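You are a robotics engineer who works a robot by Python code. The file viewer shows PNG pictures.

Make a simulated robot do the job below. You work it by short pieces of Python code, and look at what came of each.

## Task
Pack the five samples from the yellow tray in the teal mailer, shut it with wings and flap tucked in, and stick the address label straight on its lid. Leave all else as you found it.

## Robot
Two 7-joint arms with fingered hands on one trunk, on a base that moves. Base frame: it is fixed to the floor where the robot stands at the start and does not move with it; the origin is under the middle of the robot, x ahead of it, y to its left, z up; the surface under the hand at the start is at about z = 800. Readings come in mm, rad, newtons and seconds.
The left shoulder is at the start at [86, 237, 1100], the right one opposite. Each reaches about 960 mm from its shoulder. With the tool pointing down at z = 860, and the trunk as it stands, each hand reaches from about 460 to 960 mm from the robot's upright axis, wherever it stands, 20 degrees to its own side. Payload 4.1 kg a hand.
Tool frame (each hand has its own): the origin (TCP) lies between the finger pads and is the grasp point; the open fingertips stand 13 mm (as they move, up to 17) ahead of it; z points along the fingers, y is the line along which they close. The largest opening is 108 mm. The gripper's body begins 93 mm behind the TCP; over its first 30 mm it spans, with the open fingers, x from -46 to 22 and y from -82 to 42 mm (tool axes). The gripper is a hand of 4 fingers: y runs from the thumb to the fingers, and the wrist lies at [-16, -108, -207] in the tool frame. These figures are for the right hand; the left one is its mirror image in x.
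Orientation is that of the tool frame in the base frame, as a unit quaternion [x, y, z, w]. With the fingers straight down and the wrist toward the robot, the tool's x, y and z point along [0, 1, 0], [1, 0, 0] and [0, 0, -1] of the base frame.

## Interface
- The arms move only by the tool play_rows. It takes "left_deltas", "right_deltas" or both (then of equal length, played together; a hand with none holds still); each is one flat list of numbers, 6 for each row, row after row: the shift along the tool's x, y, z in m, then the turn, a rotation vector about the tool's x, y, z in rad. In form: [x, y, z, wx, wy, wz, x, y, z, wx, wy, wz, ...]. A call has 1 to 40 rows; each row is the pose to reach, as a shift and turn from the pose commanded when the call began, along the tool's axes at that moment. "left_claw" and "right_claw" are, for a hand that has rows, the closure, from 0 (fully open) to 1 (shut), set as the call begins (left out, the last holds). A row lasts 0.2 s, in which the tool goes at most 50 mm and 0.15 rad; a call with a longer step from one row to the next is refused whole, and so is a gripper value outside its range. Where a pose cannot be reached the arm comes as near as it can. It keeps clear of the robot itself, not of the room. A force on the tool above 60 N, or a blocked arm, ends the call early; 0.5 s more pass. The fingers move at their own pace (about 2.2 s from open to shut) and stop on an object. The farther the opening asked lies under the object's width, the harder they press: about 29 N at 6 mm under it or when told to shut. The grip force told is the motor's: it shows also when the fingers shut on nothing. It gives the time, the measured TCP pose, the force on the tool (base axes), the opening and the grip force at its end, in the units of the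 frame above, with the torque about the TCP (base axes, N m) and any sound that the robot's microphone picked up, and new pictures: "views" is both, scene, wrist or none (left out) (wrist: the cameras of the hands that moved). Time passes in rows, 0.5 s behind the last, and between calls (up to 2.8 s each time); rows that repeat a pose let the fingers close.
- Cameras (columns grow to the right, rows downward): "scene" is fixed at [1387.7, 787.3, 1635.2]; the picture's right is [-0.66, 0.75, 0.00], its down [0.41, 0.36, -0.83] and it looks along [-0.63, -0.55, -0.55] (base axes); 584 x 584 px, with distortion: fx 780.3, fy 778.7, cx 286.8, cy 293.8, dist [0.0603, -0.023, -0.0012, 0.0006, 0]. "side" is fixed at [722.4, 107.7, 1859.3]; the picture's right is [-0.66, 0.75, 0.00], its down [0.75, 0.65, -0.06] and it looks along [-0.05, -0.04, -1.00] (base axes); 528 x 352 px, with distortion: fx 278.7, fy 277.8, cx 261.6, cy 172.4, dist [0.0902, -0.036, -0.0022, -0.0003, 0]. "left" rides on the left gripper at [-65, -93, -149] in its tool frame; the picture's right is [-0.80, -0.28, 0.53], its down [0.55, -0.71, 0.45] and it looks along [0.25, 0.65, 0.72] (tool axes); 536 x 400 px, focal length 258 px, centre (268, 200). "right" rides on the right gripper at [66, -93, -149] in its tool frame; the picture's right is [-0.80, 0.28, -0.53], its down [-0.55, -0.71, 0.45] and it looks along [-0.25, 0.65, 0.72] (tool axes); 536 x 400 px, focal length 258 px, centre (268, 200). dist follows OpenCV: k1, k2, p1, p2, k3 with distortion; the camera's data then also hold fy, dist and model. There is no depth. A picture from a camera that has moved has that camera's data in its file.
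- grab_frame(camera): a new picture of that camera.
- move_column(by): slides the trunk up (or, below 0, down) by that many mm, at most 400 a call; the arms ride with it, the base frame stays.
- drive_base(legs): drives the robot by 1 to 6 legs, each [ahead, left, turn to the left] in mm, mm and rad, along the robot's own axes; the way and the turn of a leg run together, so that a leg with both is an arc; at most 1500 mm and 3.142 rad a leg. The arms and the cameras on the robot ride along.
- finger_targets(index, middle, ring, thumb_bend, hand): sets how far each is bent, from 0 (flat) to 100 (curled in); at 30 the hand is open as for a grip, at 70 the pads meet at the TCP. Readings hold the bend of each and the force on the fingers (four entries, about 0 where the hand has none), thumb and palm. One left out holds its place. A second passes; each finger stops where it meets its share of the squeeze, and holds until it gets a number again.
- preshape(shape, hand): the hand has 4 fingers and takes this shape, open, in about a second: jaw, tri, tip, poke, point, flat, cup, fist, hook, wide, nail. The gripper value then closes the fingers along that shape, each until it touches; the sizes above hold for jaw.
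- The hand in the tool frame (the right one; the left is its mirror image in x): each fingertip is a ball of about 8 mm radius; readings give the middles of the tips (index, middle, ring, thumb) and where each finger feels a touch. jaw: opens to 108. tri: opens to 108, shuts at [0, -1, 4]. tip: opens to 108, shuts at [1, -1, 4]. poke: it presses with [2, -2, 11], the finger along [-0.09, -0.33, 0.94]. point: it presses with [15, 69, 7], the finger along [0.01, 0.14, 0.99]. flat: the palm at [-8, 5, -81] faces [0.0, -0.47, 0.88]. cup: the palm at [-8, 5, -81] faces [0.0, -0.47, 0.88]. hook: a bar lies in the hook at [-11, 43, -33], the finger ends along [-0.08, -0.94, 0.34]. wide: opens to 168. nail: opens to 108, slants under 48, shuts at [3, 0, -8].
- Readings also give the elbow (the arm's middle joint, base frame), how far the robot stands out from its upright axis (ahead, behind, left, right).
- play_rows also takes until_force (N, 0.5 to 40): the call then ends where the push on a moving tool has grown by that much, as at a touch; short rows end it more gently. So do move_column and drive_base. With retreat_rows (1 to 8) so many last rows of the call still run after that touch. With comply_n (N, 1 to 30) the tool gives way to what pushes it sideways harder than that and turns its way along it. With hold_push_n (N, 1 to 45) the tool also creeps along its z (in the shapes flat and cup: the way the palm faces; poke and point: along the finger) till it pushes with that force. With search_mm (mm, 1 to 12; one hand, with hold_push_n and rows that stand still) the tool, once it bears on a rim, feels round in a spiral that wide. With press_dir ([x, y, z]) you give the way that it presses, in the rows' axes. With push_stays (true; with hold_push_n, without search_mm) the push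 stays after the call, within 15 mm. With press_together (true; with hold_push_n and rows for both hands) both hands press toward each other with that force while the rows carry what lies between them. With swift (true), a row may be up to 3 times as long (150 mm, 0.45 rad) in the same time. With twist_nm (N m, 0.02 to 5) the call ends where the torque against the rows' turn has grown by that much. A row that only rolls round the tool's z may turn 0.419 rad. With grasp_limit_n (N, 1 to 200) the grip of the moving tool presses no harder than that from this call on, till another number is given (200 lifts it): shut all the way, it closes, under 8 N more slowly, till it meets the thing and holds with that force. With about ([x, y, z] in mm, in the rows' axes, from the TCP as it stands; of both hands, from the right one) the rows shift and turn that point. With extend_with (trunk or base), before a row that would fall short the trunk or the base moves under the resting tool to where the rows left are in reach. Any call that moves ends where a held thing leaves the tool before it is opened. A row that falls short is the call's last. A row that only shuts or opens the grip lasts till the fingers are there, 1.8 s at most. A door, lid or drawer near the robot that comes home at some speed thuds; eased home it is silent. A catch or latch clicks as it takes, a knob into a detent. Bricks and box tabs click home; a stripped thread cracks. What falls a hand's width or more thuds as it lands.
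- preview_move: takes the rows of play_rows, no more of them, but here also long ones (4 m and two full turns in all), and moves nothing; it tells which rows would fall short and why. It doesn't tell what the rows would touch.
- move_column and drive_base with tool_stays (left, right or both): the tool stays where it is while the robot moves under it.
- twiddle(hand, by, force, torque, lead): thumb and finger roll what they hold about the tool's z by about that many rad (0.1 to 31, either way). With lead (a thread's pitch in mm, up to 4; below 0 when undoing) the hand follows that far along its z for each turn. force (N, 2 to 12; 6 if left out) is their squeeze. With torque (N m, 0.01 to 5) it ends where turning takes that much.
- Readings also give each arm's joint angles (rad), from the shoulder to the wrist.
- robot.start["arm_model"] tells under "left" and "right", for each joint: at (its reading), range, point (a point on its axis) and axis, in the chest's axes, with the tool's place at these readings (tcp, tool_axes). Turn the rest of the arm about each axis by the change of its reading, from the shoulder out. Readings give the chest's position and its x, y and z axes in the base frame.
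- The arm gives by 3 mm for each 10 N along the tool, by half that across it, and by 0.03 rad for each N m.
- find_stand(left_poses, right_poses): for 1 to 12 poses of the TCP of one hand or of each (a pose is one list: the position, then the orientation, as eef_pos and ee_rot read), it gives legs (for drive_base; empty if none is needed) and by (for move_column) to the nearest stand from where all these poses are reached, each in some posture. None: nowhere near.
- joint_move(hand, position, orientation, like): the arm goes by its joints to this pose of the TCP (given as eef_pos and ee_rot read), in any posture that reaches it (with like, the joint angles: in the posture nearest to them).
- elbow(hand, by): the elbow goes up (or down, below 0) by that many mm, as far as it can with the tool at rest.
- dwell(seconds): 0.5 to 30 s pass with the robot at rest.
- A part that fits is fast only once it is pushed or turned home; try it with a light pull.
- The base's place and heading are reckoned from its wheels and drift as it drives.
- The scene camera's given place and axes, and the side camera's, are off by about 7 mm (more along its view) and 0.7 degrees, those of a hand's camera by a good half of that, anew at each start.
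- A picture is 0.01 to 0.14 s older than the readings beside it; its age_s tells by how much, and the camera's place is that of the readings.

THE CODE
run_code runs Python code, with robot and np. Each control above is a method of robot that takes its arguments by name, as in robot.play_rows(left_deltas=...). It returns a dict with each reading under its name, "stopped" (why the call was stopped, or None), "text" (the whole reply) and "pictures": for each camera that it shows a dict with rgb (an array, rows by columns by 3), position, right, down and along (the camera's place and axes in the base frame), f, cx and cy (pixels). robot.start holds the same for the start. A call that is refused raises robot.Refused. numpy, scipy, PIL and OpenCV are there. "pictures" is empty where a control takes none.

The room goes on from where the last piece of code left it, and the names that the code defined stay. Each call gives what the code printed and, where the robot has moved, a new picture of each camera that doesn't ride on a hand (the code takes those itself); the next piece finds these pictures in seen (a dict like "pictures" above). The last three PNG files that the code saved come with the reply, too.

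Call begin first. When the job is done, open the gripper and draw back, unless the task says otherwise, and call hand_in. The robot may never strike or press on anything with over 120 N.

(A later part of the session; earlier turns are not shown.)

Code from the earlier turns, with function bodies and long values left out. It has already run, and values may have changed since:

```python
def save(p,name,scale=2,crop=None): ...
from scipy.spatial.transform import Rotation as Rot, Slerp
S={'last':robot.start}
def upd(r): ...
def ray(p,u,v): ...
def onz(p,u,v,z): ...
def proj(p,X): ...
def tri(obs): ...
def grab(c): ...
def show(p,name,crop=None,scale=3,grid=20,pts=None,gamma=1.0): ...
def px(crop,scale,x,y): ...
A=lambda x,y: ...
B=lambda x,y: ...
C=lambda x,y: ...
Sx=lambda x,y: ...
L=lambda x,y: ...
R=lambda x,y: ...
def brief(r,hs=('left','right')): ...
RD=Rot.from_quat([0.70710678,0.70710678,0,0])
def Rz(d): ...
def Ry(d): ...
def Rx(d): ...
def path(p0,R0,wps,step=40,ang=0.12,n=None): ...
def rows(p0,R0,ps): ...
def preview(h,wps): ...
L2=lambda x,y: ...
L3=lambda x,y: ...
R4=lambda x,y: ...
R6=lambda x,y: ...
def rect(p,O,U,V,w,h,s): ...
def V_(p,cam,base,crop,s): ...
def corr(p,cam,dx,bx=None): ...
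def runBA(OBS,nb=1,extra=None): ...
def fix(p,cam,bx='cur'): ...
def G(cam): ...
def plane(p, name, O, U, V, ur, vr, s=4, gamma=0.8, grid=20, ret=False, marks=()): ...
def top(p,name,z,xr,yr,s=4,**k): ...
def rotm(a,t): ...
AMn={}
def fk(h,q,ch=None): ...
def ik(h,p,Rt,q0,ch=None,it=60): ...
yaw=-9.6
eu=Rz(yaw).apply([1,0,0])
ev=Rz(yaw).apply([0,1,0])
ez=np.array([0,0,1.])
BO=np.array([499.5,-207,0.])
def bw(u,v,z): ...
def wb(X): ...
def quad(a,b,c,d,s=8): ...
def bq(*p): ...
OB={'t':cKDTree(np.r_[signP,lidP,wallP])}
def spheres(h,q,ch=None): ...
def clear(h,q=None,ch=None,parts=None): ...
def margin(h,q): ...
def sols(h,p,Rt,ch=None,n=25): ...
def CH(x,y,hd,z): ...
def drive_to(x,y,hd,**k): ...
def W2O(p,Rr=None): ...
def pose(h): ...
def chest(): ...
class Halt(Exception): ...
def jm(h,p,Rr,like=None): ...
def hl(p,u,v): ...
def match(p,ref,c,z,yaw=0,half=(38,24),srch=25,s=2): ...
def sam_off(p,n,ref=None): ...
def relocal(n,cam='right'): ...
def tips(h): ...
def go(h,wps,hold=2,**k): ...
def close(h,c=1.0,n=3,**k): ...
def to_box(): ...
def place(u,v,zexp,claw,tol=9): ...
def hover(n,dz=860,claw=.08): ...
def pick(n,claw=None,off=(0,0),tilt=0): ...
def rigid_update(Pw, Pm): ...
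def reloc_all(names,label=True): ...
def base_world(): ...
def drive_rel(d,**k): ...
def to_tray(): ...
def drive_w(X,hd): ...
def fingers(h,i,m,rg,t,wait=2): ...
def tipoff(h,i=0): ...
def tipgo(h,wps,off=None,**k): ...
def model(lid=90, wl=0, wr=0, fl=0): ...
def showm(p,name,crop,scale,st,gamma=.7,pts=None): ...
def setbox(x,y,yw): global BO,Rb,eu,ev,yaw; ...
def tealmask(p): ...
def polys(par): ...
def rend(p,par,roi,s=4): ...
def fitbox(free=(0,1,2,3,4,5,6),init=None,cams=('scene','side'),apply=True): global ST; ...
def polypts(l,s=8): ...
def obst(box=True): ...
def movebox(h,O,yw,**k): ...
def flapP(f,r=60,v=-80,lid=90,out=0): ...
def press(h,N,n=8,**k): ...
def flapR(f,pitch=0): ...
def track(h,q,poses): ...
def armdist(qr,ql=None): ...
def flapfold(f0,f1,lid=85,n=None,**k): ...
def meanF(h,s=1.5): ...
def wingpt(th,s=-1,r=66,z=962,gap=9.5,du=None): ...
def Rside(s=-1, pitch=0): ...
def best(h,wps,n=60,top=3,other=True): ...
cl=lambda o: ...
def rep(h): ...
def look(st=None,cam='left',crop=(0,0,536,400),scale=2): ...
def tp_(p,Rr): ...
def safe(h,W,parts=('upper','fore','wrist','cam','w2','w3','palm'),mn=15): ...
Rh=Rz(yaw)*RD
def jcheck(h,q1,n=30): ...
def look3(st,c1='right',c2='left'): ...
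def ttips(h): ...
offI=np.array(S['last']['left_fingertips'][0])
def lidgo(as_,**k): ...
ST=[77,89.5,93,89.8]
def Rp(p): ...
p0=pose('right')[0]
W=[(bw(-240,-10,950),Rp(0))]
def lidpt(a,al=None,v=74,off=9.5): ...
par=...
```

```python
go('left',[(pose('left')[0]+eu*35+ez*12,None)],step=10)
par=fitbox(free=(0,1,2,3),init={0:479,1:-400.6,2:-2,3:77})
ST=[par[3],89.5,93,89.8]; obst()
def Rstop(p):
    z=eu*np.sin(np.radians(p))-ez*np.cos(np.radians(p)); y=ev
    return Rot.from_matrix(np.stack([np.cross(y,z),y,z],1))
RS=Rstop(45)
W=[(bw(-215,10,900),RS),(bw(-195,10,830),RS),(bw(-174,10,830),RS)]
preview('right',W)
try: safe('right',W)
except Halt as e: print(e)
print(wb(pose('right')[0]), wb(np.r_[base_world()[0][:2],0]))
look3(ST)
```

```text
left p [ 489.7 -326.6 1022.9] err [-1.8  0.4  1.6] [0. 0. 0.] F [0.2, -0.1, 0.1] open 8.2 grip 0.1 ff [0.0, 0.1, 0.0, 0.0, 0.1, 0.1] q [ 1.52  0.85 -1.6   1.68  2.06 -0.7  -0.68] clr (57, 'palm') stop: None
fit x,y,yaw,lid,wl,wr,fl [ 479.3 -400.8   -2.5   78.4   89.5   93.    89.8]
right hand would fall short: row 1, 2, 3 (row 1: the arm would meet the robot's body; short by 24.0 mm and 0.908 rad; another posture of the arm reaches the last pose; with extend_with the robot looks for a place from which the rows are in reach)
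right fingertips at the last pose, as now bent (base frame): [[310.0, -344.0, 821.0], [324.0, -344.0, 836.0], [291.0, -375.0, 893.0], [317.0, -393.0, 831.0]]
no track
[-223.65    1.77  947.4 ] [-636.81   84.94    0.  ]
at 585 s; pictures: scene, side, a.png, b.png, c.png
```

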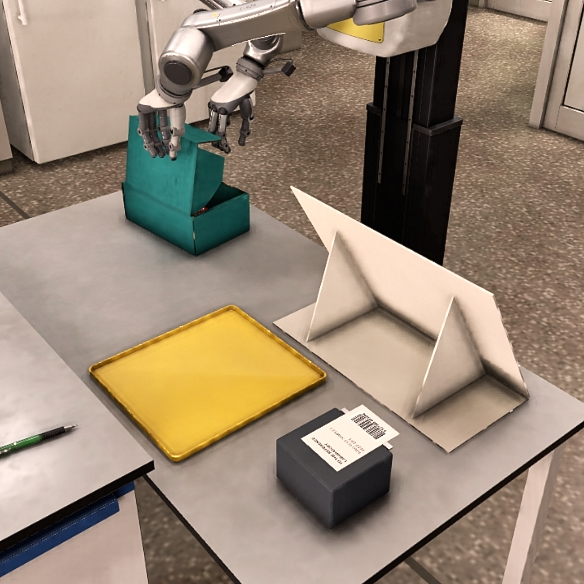

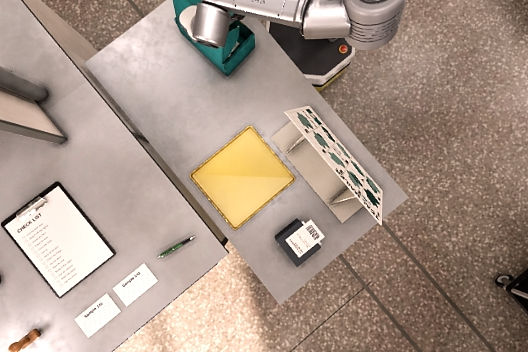

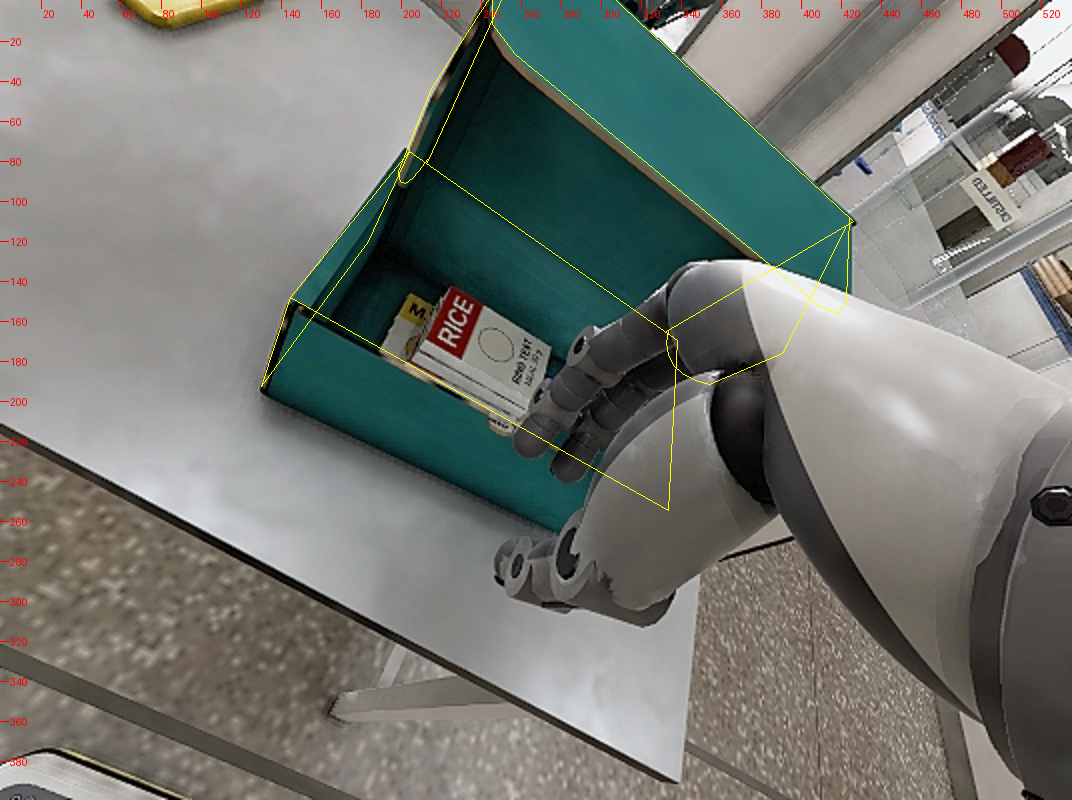

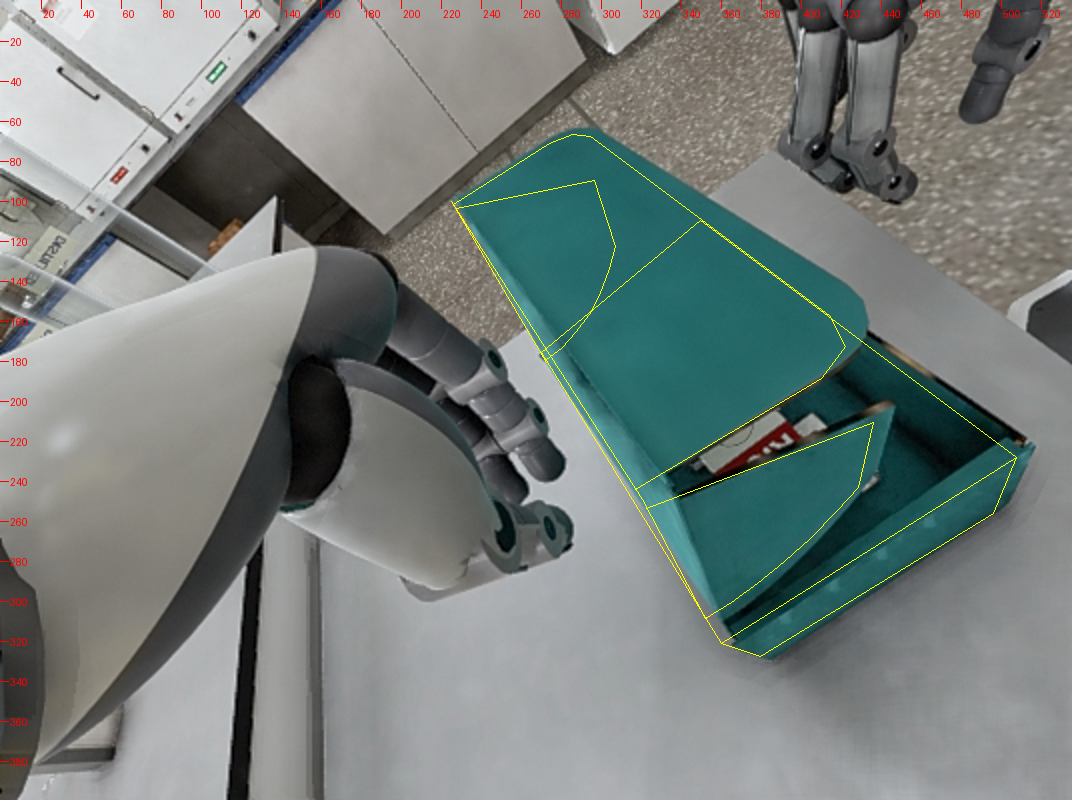

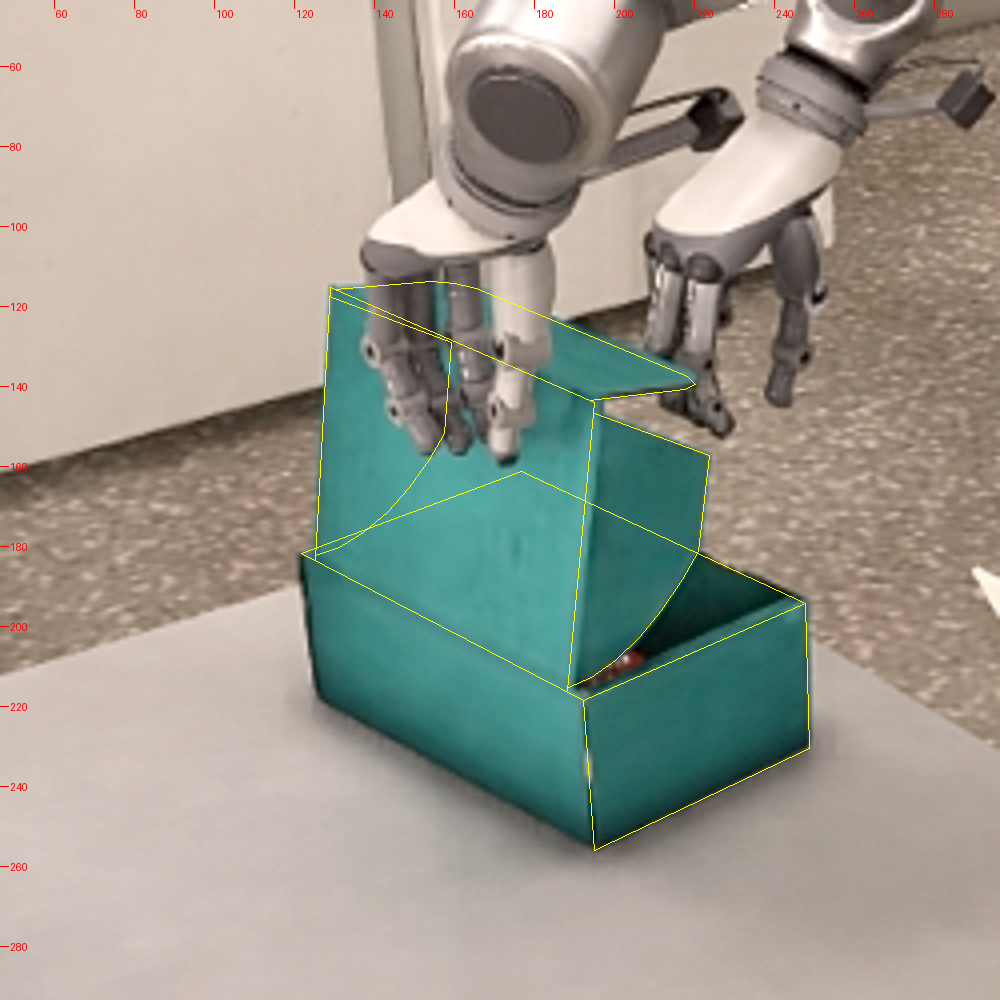

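```python
print(AMn['right']['lim'])
for pitch in (45,35):
    RS=Rstop(pitch)
    for du in (0,80):
        sh=eu*du
        print('pitch',pitch,'back',du)
        OBs=OB['t']
        t=best('right',[(bw(-230,10,930)+sh,RS),(bw(-195,10,830)+sh,RS),(bw(-170,10,830)+sh,RS),(bw(-195,0,925)+sh,RS),(bw(-160,0,910)+sh,RS)],n=50,top=4)
```

```text
[[-1.15  2.97]
 [-0.4   2.57]
 [-2.57  2.57]
 [ 0.03  2.51]
 [-2.86  2.86]
 [-2.01  2.01]
 [-3.    3.  ]]
pitch 45 back 0
  m 0.24 (83, 'wrist') zmin 873 [-0.12  0.22 -0.32  2.28 -2.49  1.22  1.63] [ 0.02  0.23 -0.28  2.06 -2.42  1.15  1.58] elbow [-569. -240.  929.]
  m 0.22 (83, 'wrist') zmin 901 [ 0.11  0.55 -0.57  2.29 -2.53  1.02  2.08] [ 0.23  0.56 -0.58  2.07 -2.42  0.91  2.01] elbow [-503. -357.  987.]
  m 0.21 (83, 'wrist') zmin 901 [ 0.17  0.62 -0.64  2.3  -2.56  0.99  2.19] [ 0.3   0.63 -0.66  2.08 -2.44  0.86  2.12] elbow [-484. -377. 1007.]
  m 0.2 (83, 'wrist') zmin 901 [ 0.25  0.69 -0.73  2.31 -2.6   0.95  2.32] [ 0.38  0.7  -0.76  2.09 -2.47  0.81  2.25] elbow [-461. -396. 1031.]
pitch 45 back 80
  m 0.35 (23, 'wrist') zmin 901 [ 0.51  0.73 -0.84  2.11 -2.5   0.82  2.4 ] [ 0.64  0.73 -0.93  1.85 -2.35  0.65  2.3 ] elbow [-382. -396. 1084.]
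  m 0.35 (23, 'wrist') zmin 901 [ 1.4   0.77 -2.22  2.12 -0.57 -0.77  1.1 ] [ 1.37  0.77 -2.13  1.88 -0.65 -0.54  1.2 ] elbow [-256. -363. 1280.]
  m 0.34 (23, 'wrist') zmin 901 [ 1.05  0.87 -1.84  2.17 -0.33 -0.71  0.57] [ 1.07  0.84 -1.79  1.94 -0.31 -0.5   0.61] elbow [-306. -403. 1202.]
  m 0.38 (23, 'wrist') zmin 866 [ 0.01  0.04 -0.17  2.08 -2.48  1.31  1.46] [ 0.15  0.05 -0.13  1.84 -2.43  1.23  1.4 ] elbow [-510. -182.  930.]
pitch 35 back 0
  m 0.27 (73, 'wrist') zmin 871 [-0.01  0.2  -0.29  2.25 -2.46  1.42  1.78] [ 0.11  0.2  -0.25  2.02 -2.4   1.35  1.71] elbow [-532. -235.  933.]
  m 0.26 (73, 'wrist') zmin 917 [ 0.3   0.64 -0.66  2.25 -2.41  1.1   2.3 ] [ 0.4   0.64 -0.68  2.02 -2.3   0.97  2.19] elbow [-449. -379. 1023.]
  m 0.24 (73, 'wrist') zmin 917 [ 0.51  0.78 -0.89  2.27 -2.46  0.96  2.57] [ 0.61  0.79 -0.94  2.03 -2.32  0.8   2.45] elbow [-398. -414. 1090.]
  m 0.24 (73, 'wrist') zmin 917 [ 0.52  0.79 -0.91  2.27 -2.47  0.96  2.59] [ 0.63  0.8  -0.96  2.03 -2.33  0.79  2.47] elbow [-395. -416. 1095.]
pitch 35 back 80
  m 0.49 (7, 'wrist') zmin 900 [ 0.25  0.36 -0.4   2.02 -2.35  1.25  1.93] [ 0.36  0.35 -0.39  1.78 -2.28  1.16  1.81] elbow [-443. -287.  974.]
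  m 0.34 (7, 'wrist') zmin 917 [ 1.2   0.87 -1.91  2.17 -0.13 -0.6   0.64] [ 1.22  0.83 -1.88  1.94 -0.1  -0.4   0.64] elbow [-283. -392. 1244.]
  m 0.33 (7, 'wrist') zmin 917 [ 1.14  0.88 -1.84  2.19 -0.06 -0.62  0.53] [ 1.17  0.84 -1.82  1.96 -0.01 -0.42  0.52] elbow [-290. -397. 1232.]
  m 0.31 (7, 'wrist') zmin 917 [ 1.07  0.88 -1.76  2.2   0.01 -0.64  0.41] [ 1.12  0.84 -1.76  1.98  0.08 -0.45  0.4 ] elbow [-298. -401. 1217.]
at 585 s; pictures: none, as the robot has not moved
```

```python
go('left',[(bw(30,70,1085),Rz(yaw-90)*RD)],step=20)
r=upd(robot.drive_base(legs=[[-70,0,0]])); print(r['stopped'])
print(ttips('left'),wb(pose('right')[0]))
go('right',[(bw(-270,-130,1000),None)],step=25)
RS=Rstop(45)
P=bw(-250,-110,990)
seen_=[]
for q in sols('right',P,RS,None,100):
    if any(np.abs(q-x).max()<.2 for x in seen_): continue
    seen_.append(q)
    t=track('right',q,path(P,RS,[(bw(-230,10,930),RS),(bw(-195,10,830),RS),(bw(-170,10,830),RS),(bw(-195,0,925),RS),(bw(-160,0,910),RS)],step=25))
    if t:
        print(q.round(2),'->',t[-1].round(2),'m',round(min(margin('right',x) for x in t),2)); jcheck('right',q)
```

```text
left p [ 514.9 -333.8 1083.7] err [ 2.5 -1.6 -1.3] [ 0.1 -0.   0.1] F [-0.6, 0.5, -0.1] open 8.2 grip 0.1 ff [0.1, 0.0, 0.0, 0.1, 0.0, 0.0] q [ 1.62  0.86 -1.59  1.63  2.12 -0.74 -0.59] clr (131, 'palm') stop: None
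None
[array([ -46.,   67., 1080.]), array([ -29.,   67., 1080.]), array([ -10.,   67., 1084.]), array([ -38.,   92., 1082.])] [-292.95   11.58  947.  ]
right p [ 203.8 -520.   999.7] err [-0.1 -1.2 -0.3] [ 0.2 -0.  -0.1] F [-0.3, -0.1, -0.1] open 34.0 grip 0.1 ff [0.0, 0.0, 0.0, 0.1, 0.1, 0.0] q [ 1.81  0.97 -2.05  2.4  -2.46  1.13 -1.04] clr (180, 'palm') stop: None
[ 0.05 -0.1   0.35  2.24 -2.32  1.79  1.22] -> [ 0.07 -0.26  0.13  1.9  -2.57  1.43  1.09] m 0.11
minclear (50, 'tcp') tcp range [-311. -131.  990.] [-195.  185. 1168.]
[ 1.61  1.15 -2.45  2.24 -0.99 -0.58  1.4 ] -> [ 1.49  0.72 -2.3   1.89 -0.75 -0.62  1.42] m 0.12
minclear (81, 'tcp') tcp range [-380. -131.  978.] [-250.  -30. 1007.]
[ 0.11 -0.31  0.53  2.27 -2.45  1.95  1.02] -> [ 0.07 -0.31  0.17  1.91 -2.6   1.46  1.04] m 0.06
minclear (45, 'tcp') tcp range [-311. -131.  990.] [-177.  211. 1228.]
[ 0.85  1.31 -1.6   2.38 -0.22 -0.45  0.32] -> [ 0.92  0.86 -1.63  2.01 -0.16 -0.53  0.34] m 0.14
minclear (81, 'tcp') tcp range [-440. -131.  979.] [-250.   53. 1093.]
[ 0.68  1.28 -1.4   2.42 -0.02 -0.5   0.07] -> [ 0.78  0.84 -1.46  2.05  0.   -0.58  0.06] m 0.11
minclear (78, 'tcp') tcp range [-455. -131.  980.] [-245.   74. 1126.]
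[ 0.15  0.85 -0.32  2.21 -2.05  0.94  1.9 ] -> [ 0.35  0.53 -0.56  1.87 -2.3   0.87  1.9 ] m 0.3
minclear (72, 'tcp') tcp range [-294. -131.  989.] [-239.   45. 1026.]
[ 0.29  1.05 -0.54  2.22 -2.07  0.73  2.09] -> [ 0.48  0.66 -0.74  1.88 -2.31  0.75  2.1 ] m 0.29
minclear (75, 'tcp') tcp range [-288. -131.  990.] [-241.   11. 1015.]
[ 0.99  1.31 -1.35  2.32 -2.57  0.43  2.94] -> [ 0.93  0.86 -1.29  1.94 -2.6   0.53  2.83] m 0.06
minclear (58, 'tcp') tcp range [-273. -131.  990.] [-225.  -56. 1024.]
[ 1.33  1.27 -2.13  2.28 -0.76 -0.45  1.03] -> [ 1.29  0.82 -2.06  1.93 -0.6  -0.54  1.07] m 0.24
minclear (81, 'tcp') tcp range [-396. -131.  979.] [-250.   -6. 1028.]
[ 0.04  0.43 -0.01  2.21 -2.11  1.33  1.61] -> [ 0.18  0.22 -0.25  1.87 -2.37  1.13  1.55] m 0.31
minclear (61, 'tcp') tcp range [-303. -131.  990.] [-226.  110. 1069.]
[ 0.63  1.26 -0.96  2.26 -2.25  0.5   2.48] -> [ 0.73  0.81 -1.05  1.91 -2.43  0.59  2.49] m 0.26
minclear (70, 'tcp') tcp range [-279. -131.  990.] [-237.  -31. 1013.]
at 591 s; pictures: scene, side
```

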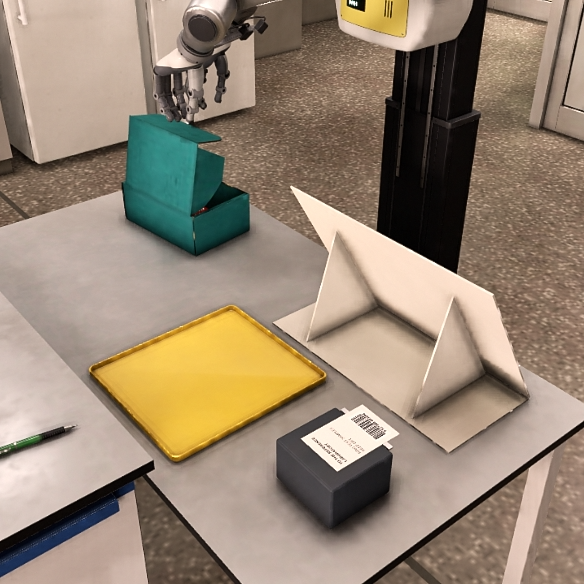

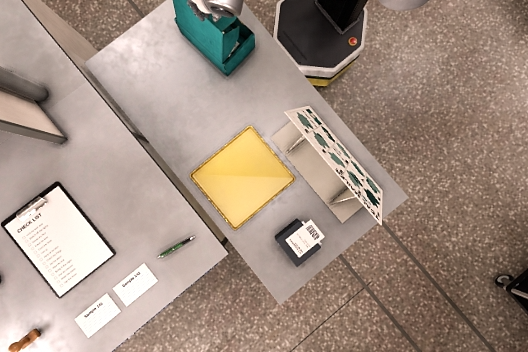

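```python
jm('right',P,RS,like=[0.29,1.05,-0.54,2.22,-2.07,0.73,2.09])
close('right',0.0,n=8)
print(S['last']['right_fingertips'])
W=[(bw(-225,10,920),RS),(bw(-200,10,838),RS)]
safe('right',W); go('right',W,step=20)
print(ttips('right'))
par=fitbox(free=(0,1,2,3),apply=False)
look3(ST)
```

```text
right jm [ 223.7 -501.   989.5] q [ 0.29  1.06 -0.54  2.23 -2.08  0.73  2.11] elbow [-106.5, -856.2, 1120.1] clr (182, 'palm') None
right claw 0.0 p [ 224.1 -501.4  989.5] open 103.8 grip 0.0 ff [0.0, 0.0, 0.0, 0.1, 0.1, 0.1] F [-0.7, -0.1, -0.1] stop None
[[9.0, 61.7, 3.0], [-9.5, 61.6, 4.2], [-27.3, -7.1, -59.8], [-8.0, -61.4, 2.3]]
pred clearance (74, 'palm') margin 0.3 [ 0.35  0.62 -0.81  1.84 -2.43  0.63  2.07]
right p [ 281.  -381.6  838.7] err [1.1 0.5 0.7] [-0.1 -0.3 -0.1] F [-0.2, 0.4, 0.6] open 103.8 grip 0.1 ff [0.0, 0.0, 0.0, 0.0, 0.1, 0.1] q [ 0.34  0.62 -0.79  1.85 -2.44  0.64  2.07] clr (78, 'palm') stop: None
[array([-203.,   72.,  830.]), array([-189.,   72.,  842.]), array([-222.,    4.,  900.]), array([-192.,  -51.,  843.])]
fit x,y,yaw,lid,wl,wr,fl [ 478.9 -400.3   -2.1   78.8   89.5   93.    89.8]
at 604 s; pictures: scene, side, a.png, b.png, c.png
```

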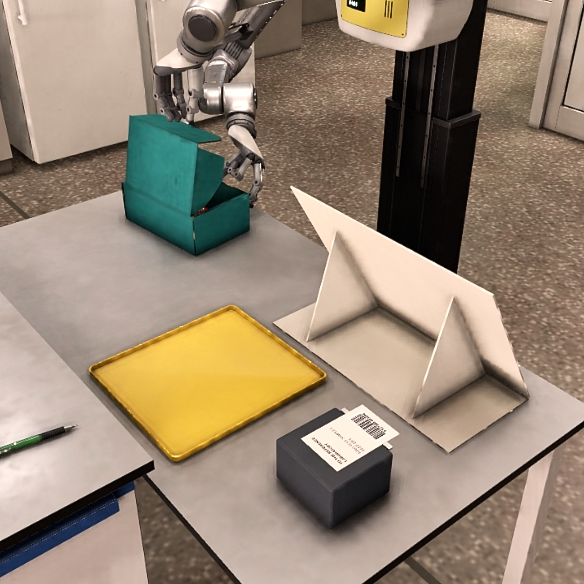

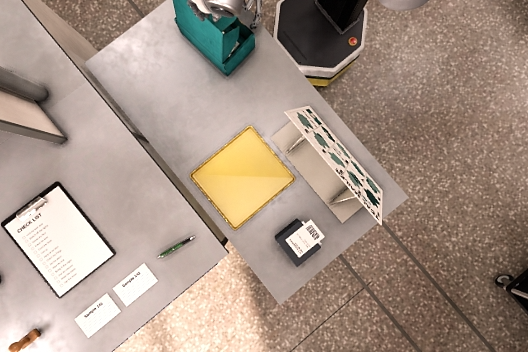

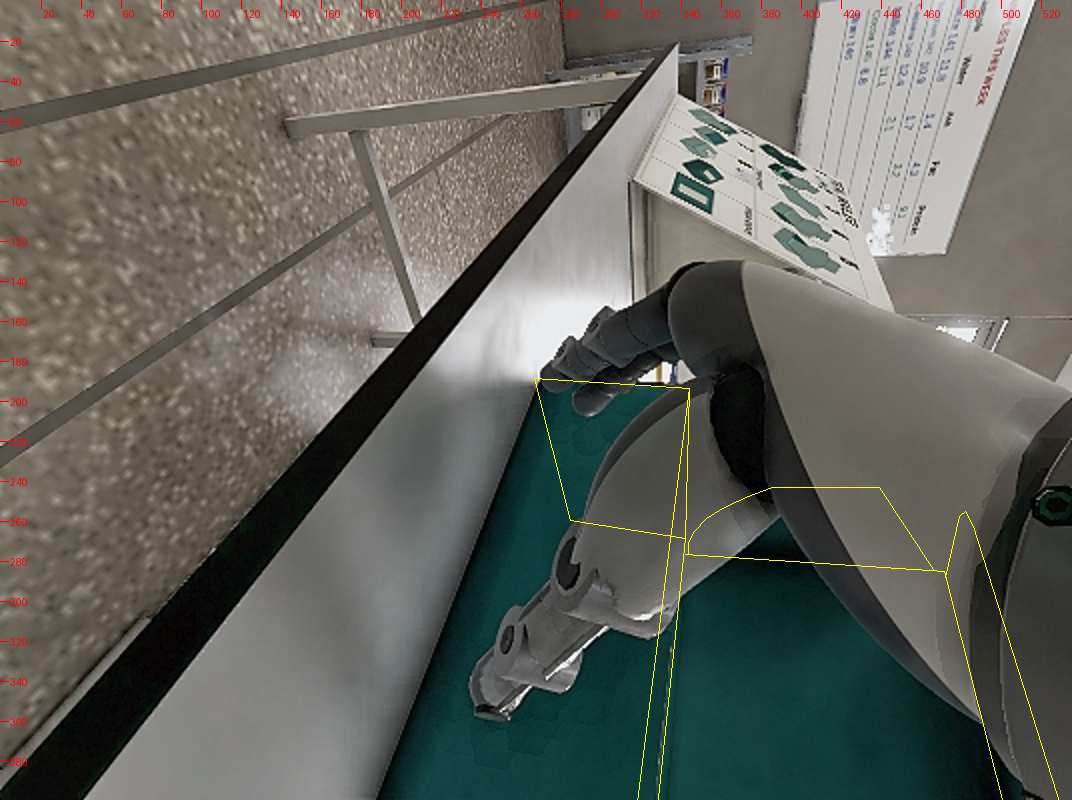

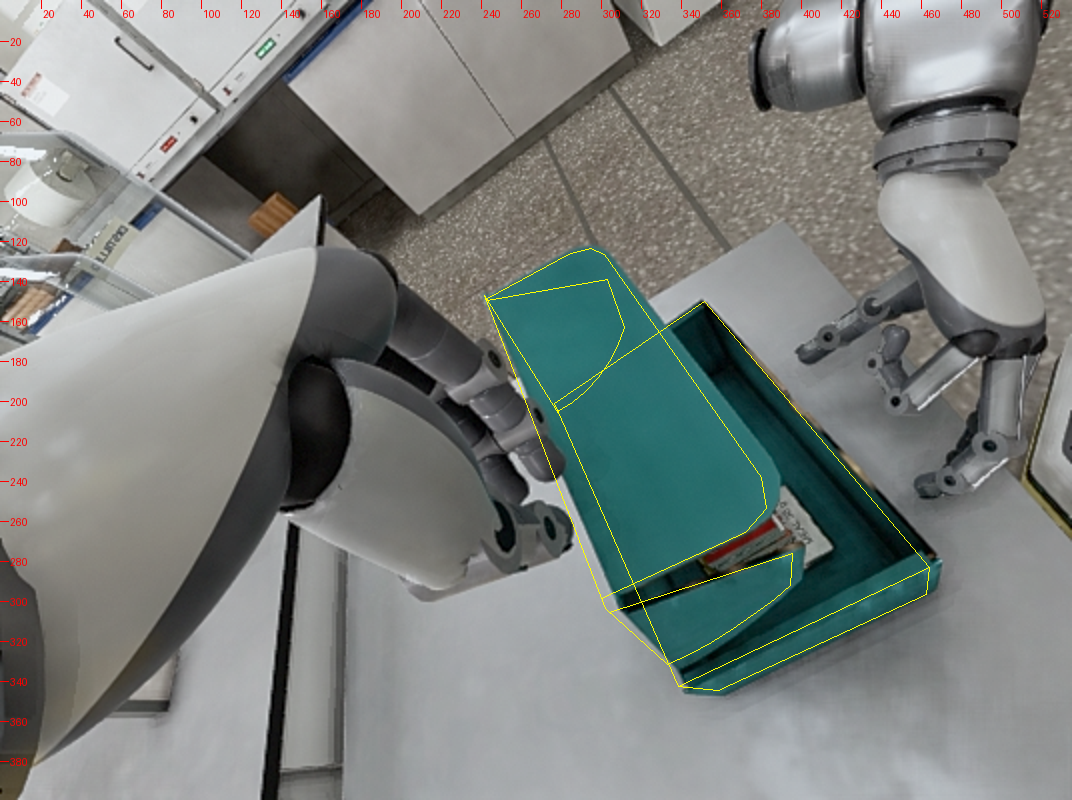

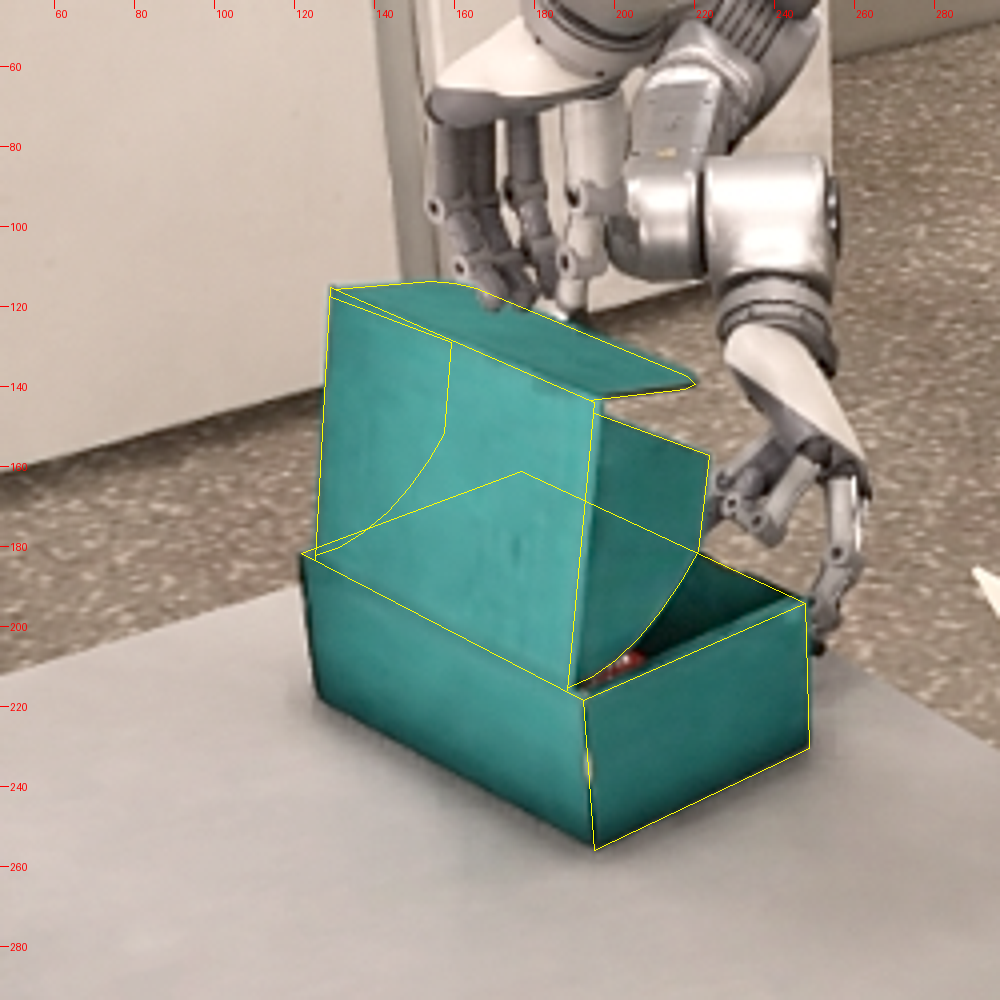

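```python
go('right',[(bw(-178,10,838),RS),(bw(-161,10,838),RS)],step=3,until_force=5)
print(ttips('right'))
par=fitbox(free=(0,1,2,3),init={0:491,2:-4})
ST=[par[3],89.5,93,89.8]; obst()
print(ttips('right'))
RL0=Rz(yaw-90)*RD
def lidpt(a,al=None,v=35,off=9.5):
    if al is None: al=np.interp(a,[0,30,45,77,97],[123,127,129,138,138])
    t=np.radians(a)
    return bw(-al*np.cos(t)+off*np.sin(t),v,888+al*np.sin(t)+off*np.cos(t))
go('left',[(lidpt(86)+ez*55-RL0.apply(offI),RL0),(lidpt(86)-RL0.apply(offI),RL0)],step=15)
look3(ST)
```

```text
right p [ 318.  -383.1  837.9] err [-0.9  0.6 -0.1] [0.4 0.1 0.1] F [-0.6, 0.6, -0.5] open 104.0 grip 0.1 ff [0.0, 0.8, 0.1, 0.1, 0.2, 0.0] q [ 0.43  0.61 -0.83  1.73 -2.34  0.58  2.03] clr (41, 'palm') stop: None
[array([-166.,   72.,  830.]), array([-152.,   72.,  843.]), array([-185.,    3.,  899.]), array([-155.,  -51.,  841.])]
fit x,y,yaw,lid,wl,wr,fl [ 489.6 -406.1   -5.    78.8   89.5   93.    89.8]
[array([-180.,   70.,  830.]), array([-166.,   70.,  843.]), array([-195.,   -1.,  899.]), array([-163.,  -53.,  841.])]
left p [ 502.5 -360.5 1028.6] err [ 1.7  0.3 -1.7] [ 0.2 -0.   0. ] F [0.2, -0.6, 0.8] open 8.2 grip 0.1 ff [0.0, 0.0, 0.1, 0.0, 0.1, 0.0] q [ 1.5   0.62 -1.48  1.22  2.14 -0.89 -0.83] clr (73, 'palm') stop: None
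at 611 s; pictures: scene, side, a.png, b.png, c.png
```

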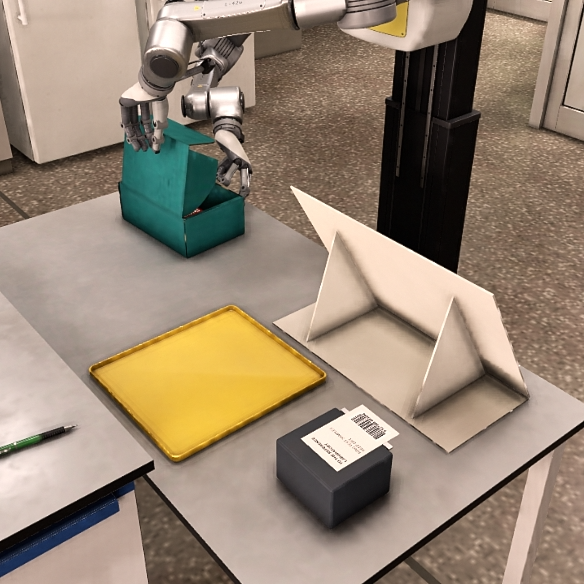

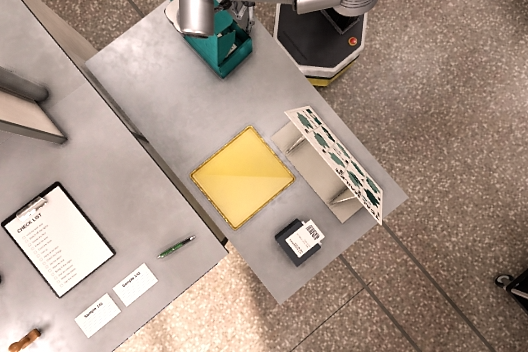

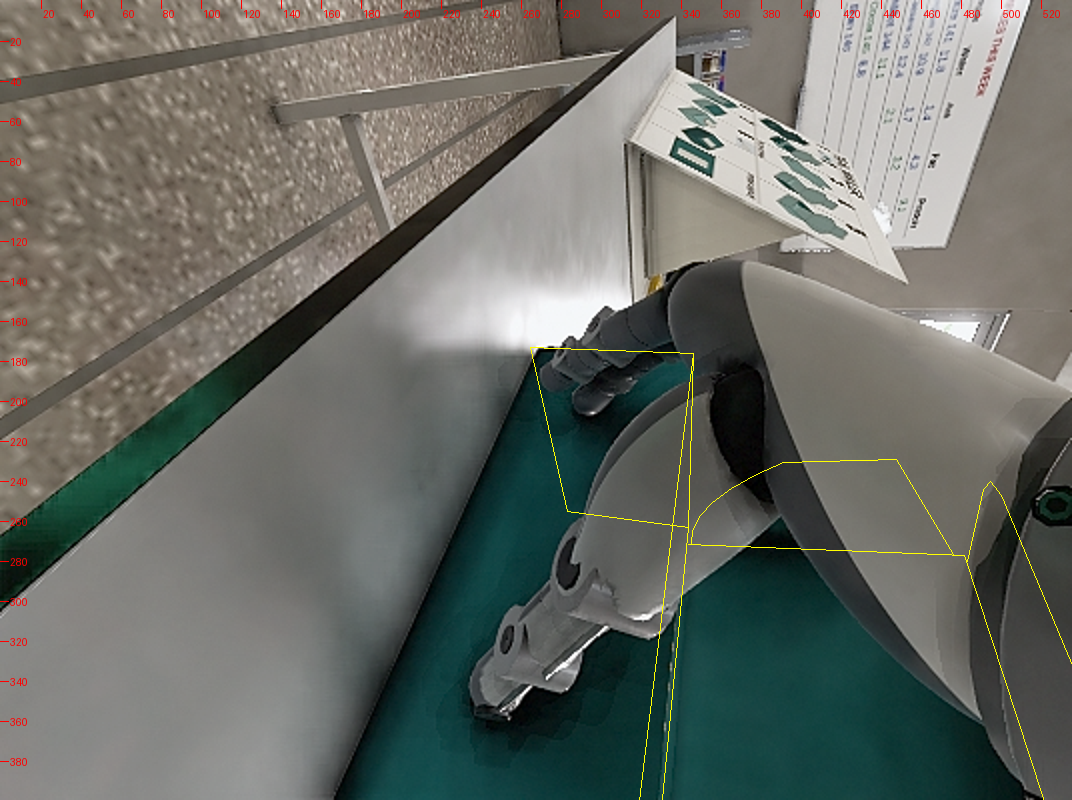

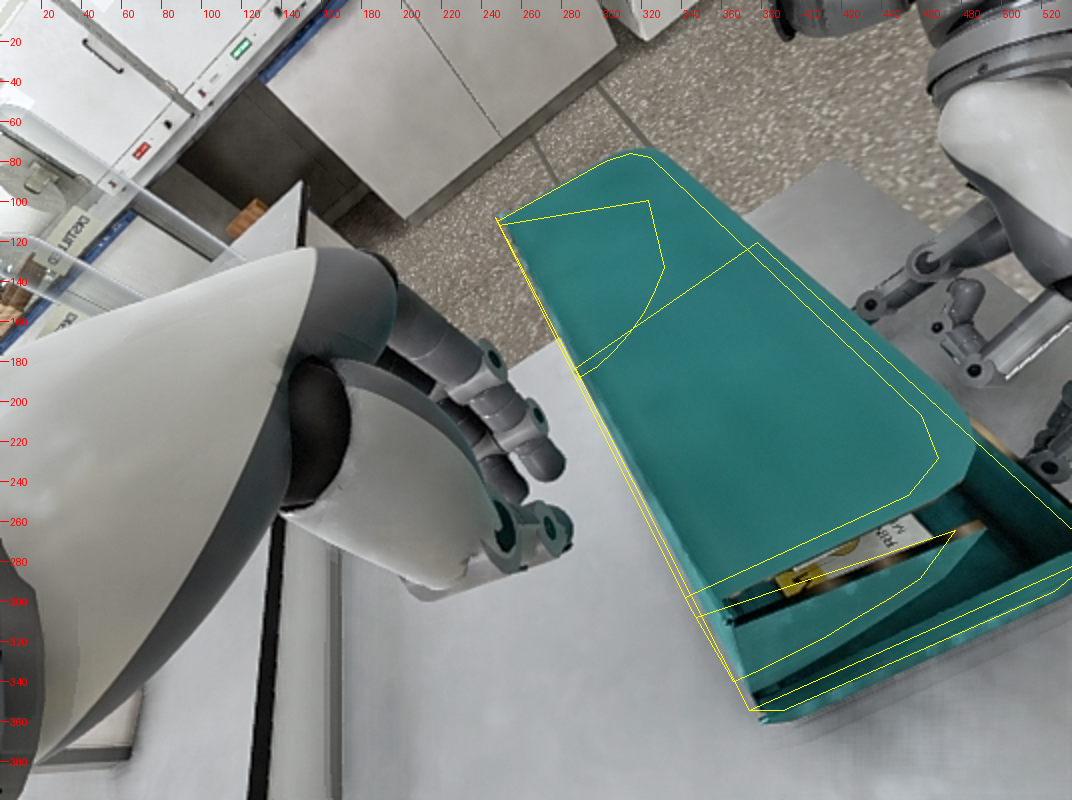

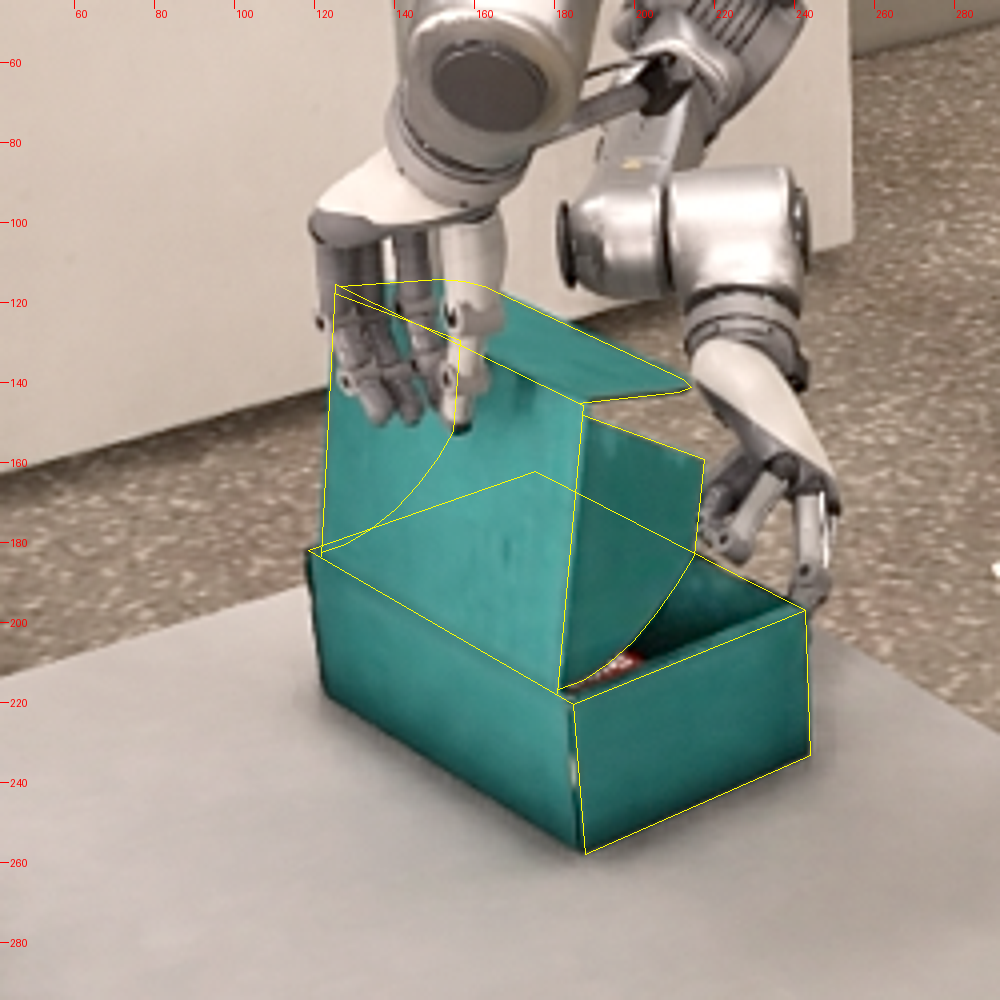

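```python
for as_ in ([80,76,72],[66],[60],[55]):
    r=lidgo(as_,until_force=5); print('   right ff',r['right_finger forces'])
    par=fitbox(free=(0,1,2,3),init={3:as_[-1]},apply=False,cams=('scene',))
    if r['stopped'] or np.hypot(par[0]-BO[0],par[1]-BO[1])>7: break
look3([par[3],89.5,93,90])
```

```text
lid cmd 72 tip [ -36.6   35.  1021.8] want [ -33.2   35.  1020.8] F [0.5, 0.9, 1.3] ff [0.9, 0.1, 0.1, 0.0, 0.0, 0.1] stop None
   right ff [0.0, 0.0, 0.0, 0.1, 0.1, 0.1]
fit x,y,yaw,lid,wl,wr,fl [ 490.4 -405.3   -4.5   72.    89.5   93.    89.8]
lid cmd 66 tip [ -46.5   34.  1014.4] want [ -46.2   35.  1015.1] F [2.8, -0.3, 1.0] ff [1.5, 0.0, 0.0, 0.0, 0.0, 0.1] stop None
   right ff [0.0, 0.3, 0.0, 0.0, 0.0, 0.0]
fit x,y,yaw,lid,wl,wr,fl [ 489.9 -405.5   -4.5   66.5   89.5   93.    89.8]
lid cmd 60 tip [ -60.8   35.5 1008.6] want [ -58.4   35.  1008.1] F [1.6, -0.1, 0.9] ff [1.3, 0.0, 0.0, 0.1, 0.1, 0.0] stop None
   right ff [0.0, 0.5, 0.1, 0.0, 0.1, 0.0]
fit x,y,yaw,lid,wl,wr,fl [ 489.6 -405.6   -4.4   59.    89.5   93.    89.8]
lid cmd 55 tip [ -71.7   34.6 1000.9] want [ -67.8   35.  1001.4] F [1.8, 1.3, 1.7] ff [1.8, 0.0, 0.0, 0.1, 0.0, 0.1] stop None
   right ff [0.1, 0.3, 0.0, 0.0, 0.0, 0.0]
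fit x,y,yaw,lid,wl,wr,fl [ 489.9 -405.1   -4.5   54.5   89.5   93.    89.8]
at 618 s; pictures: scene, side, a.png, b.png, c.png
```

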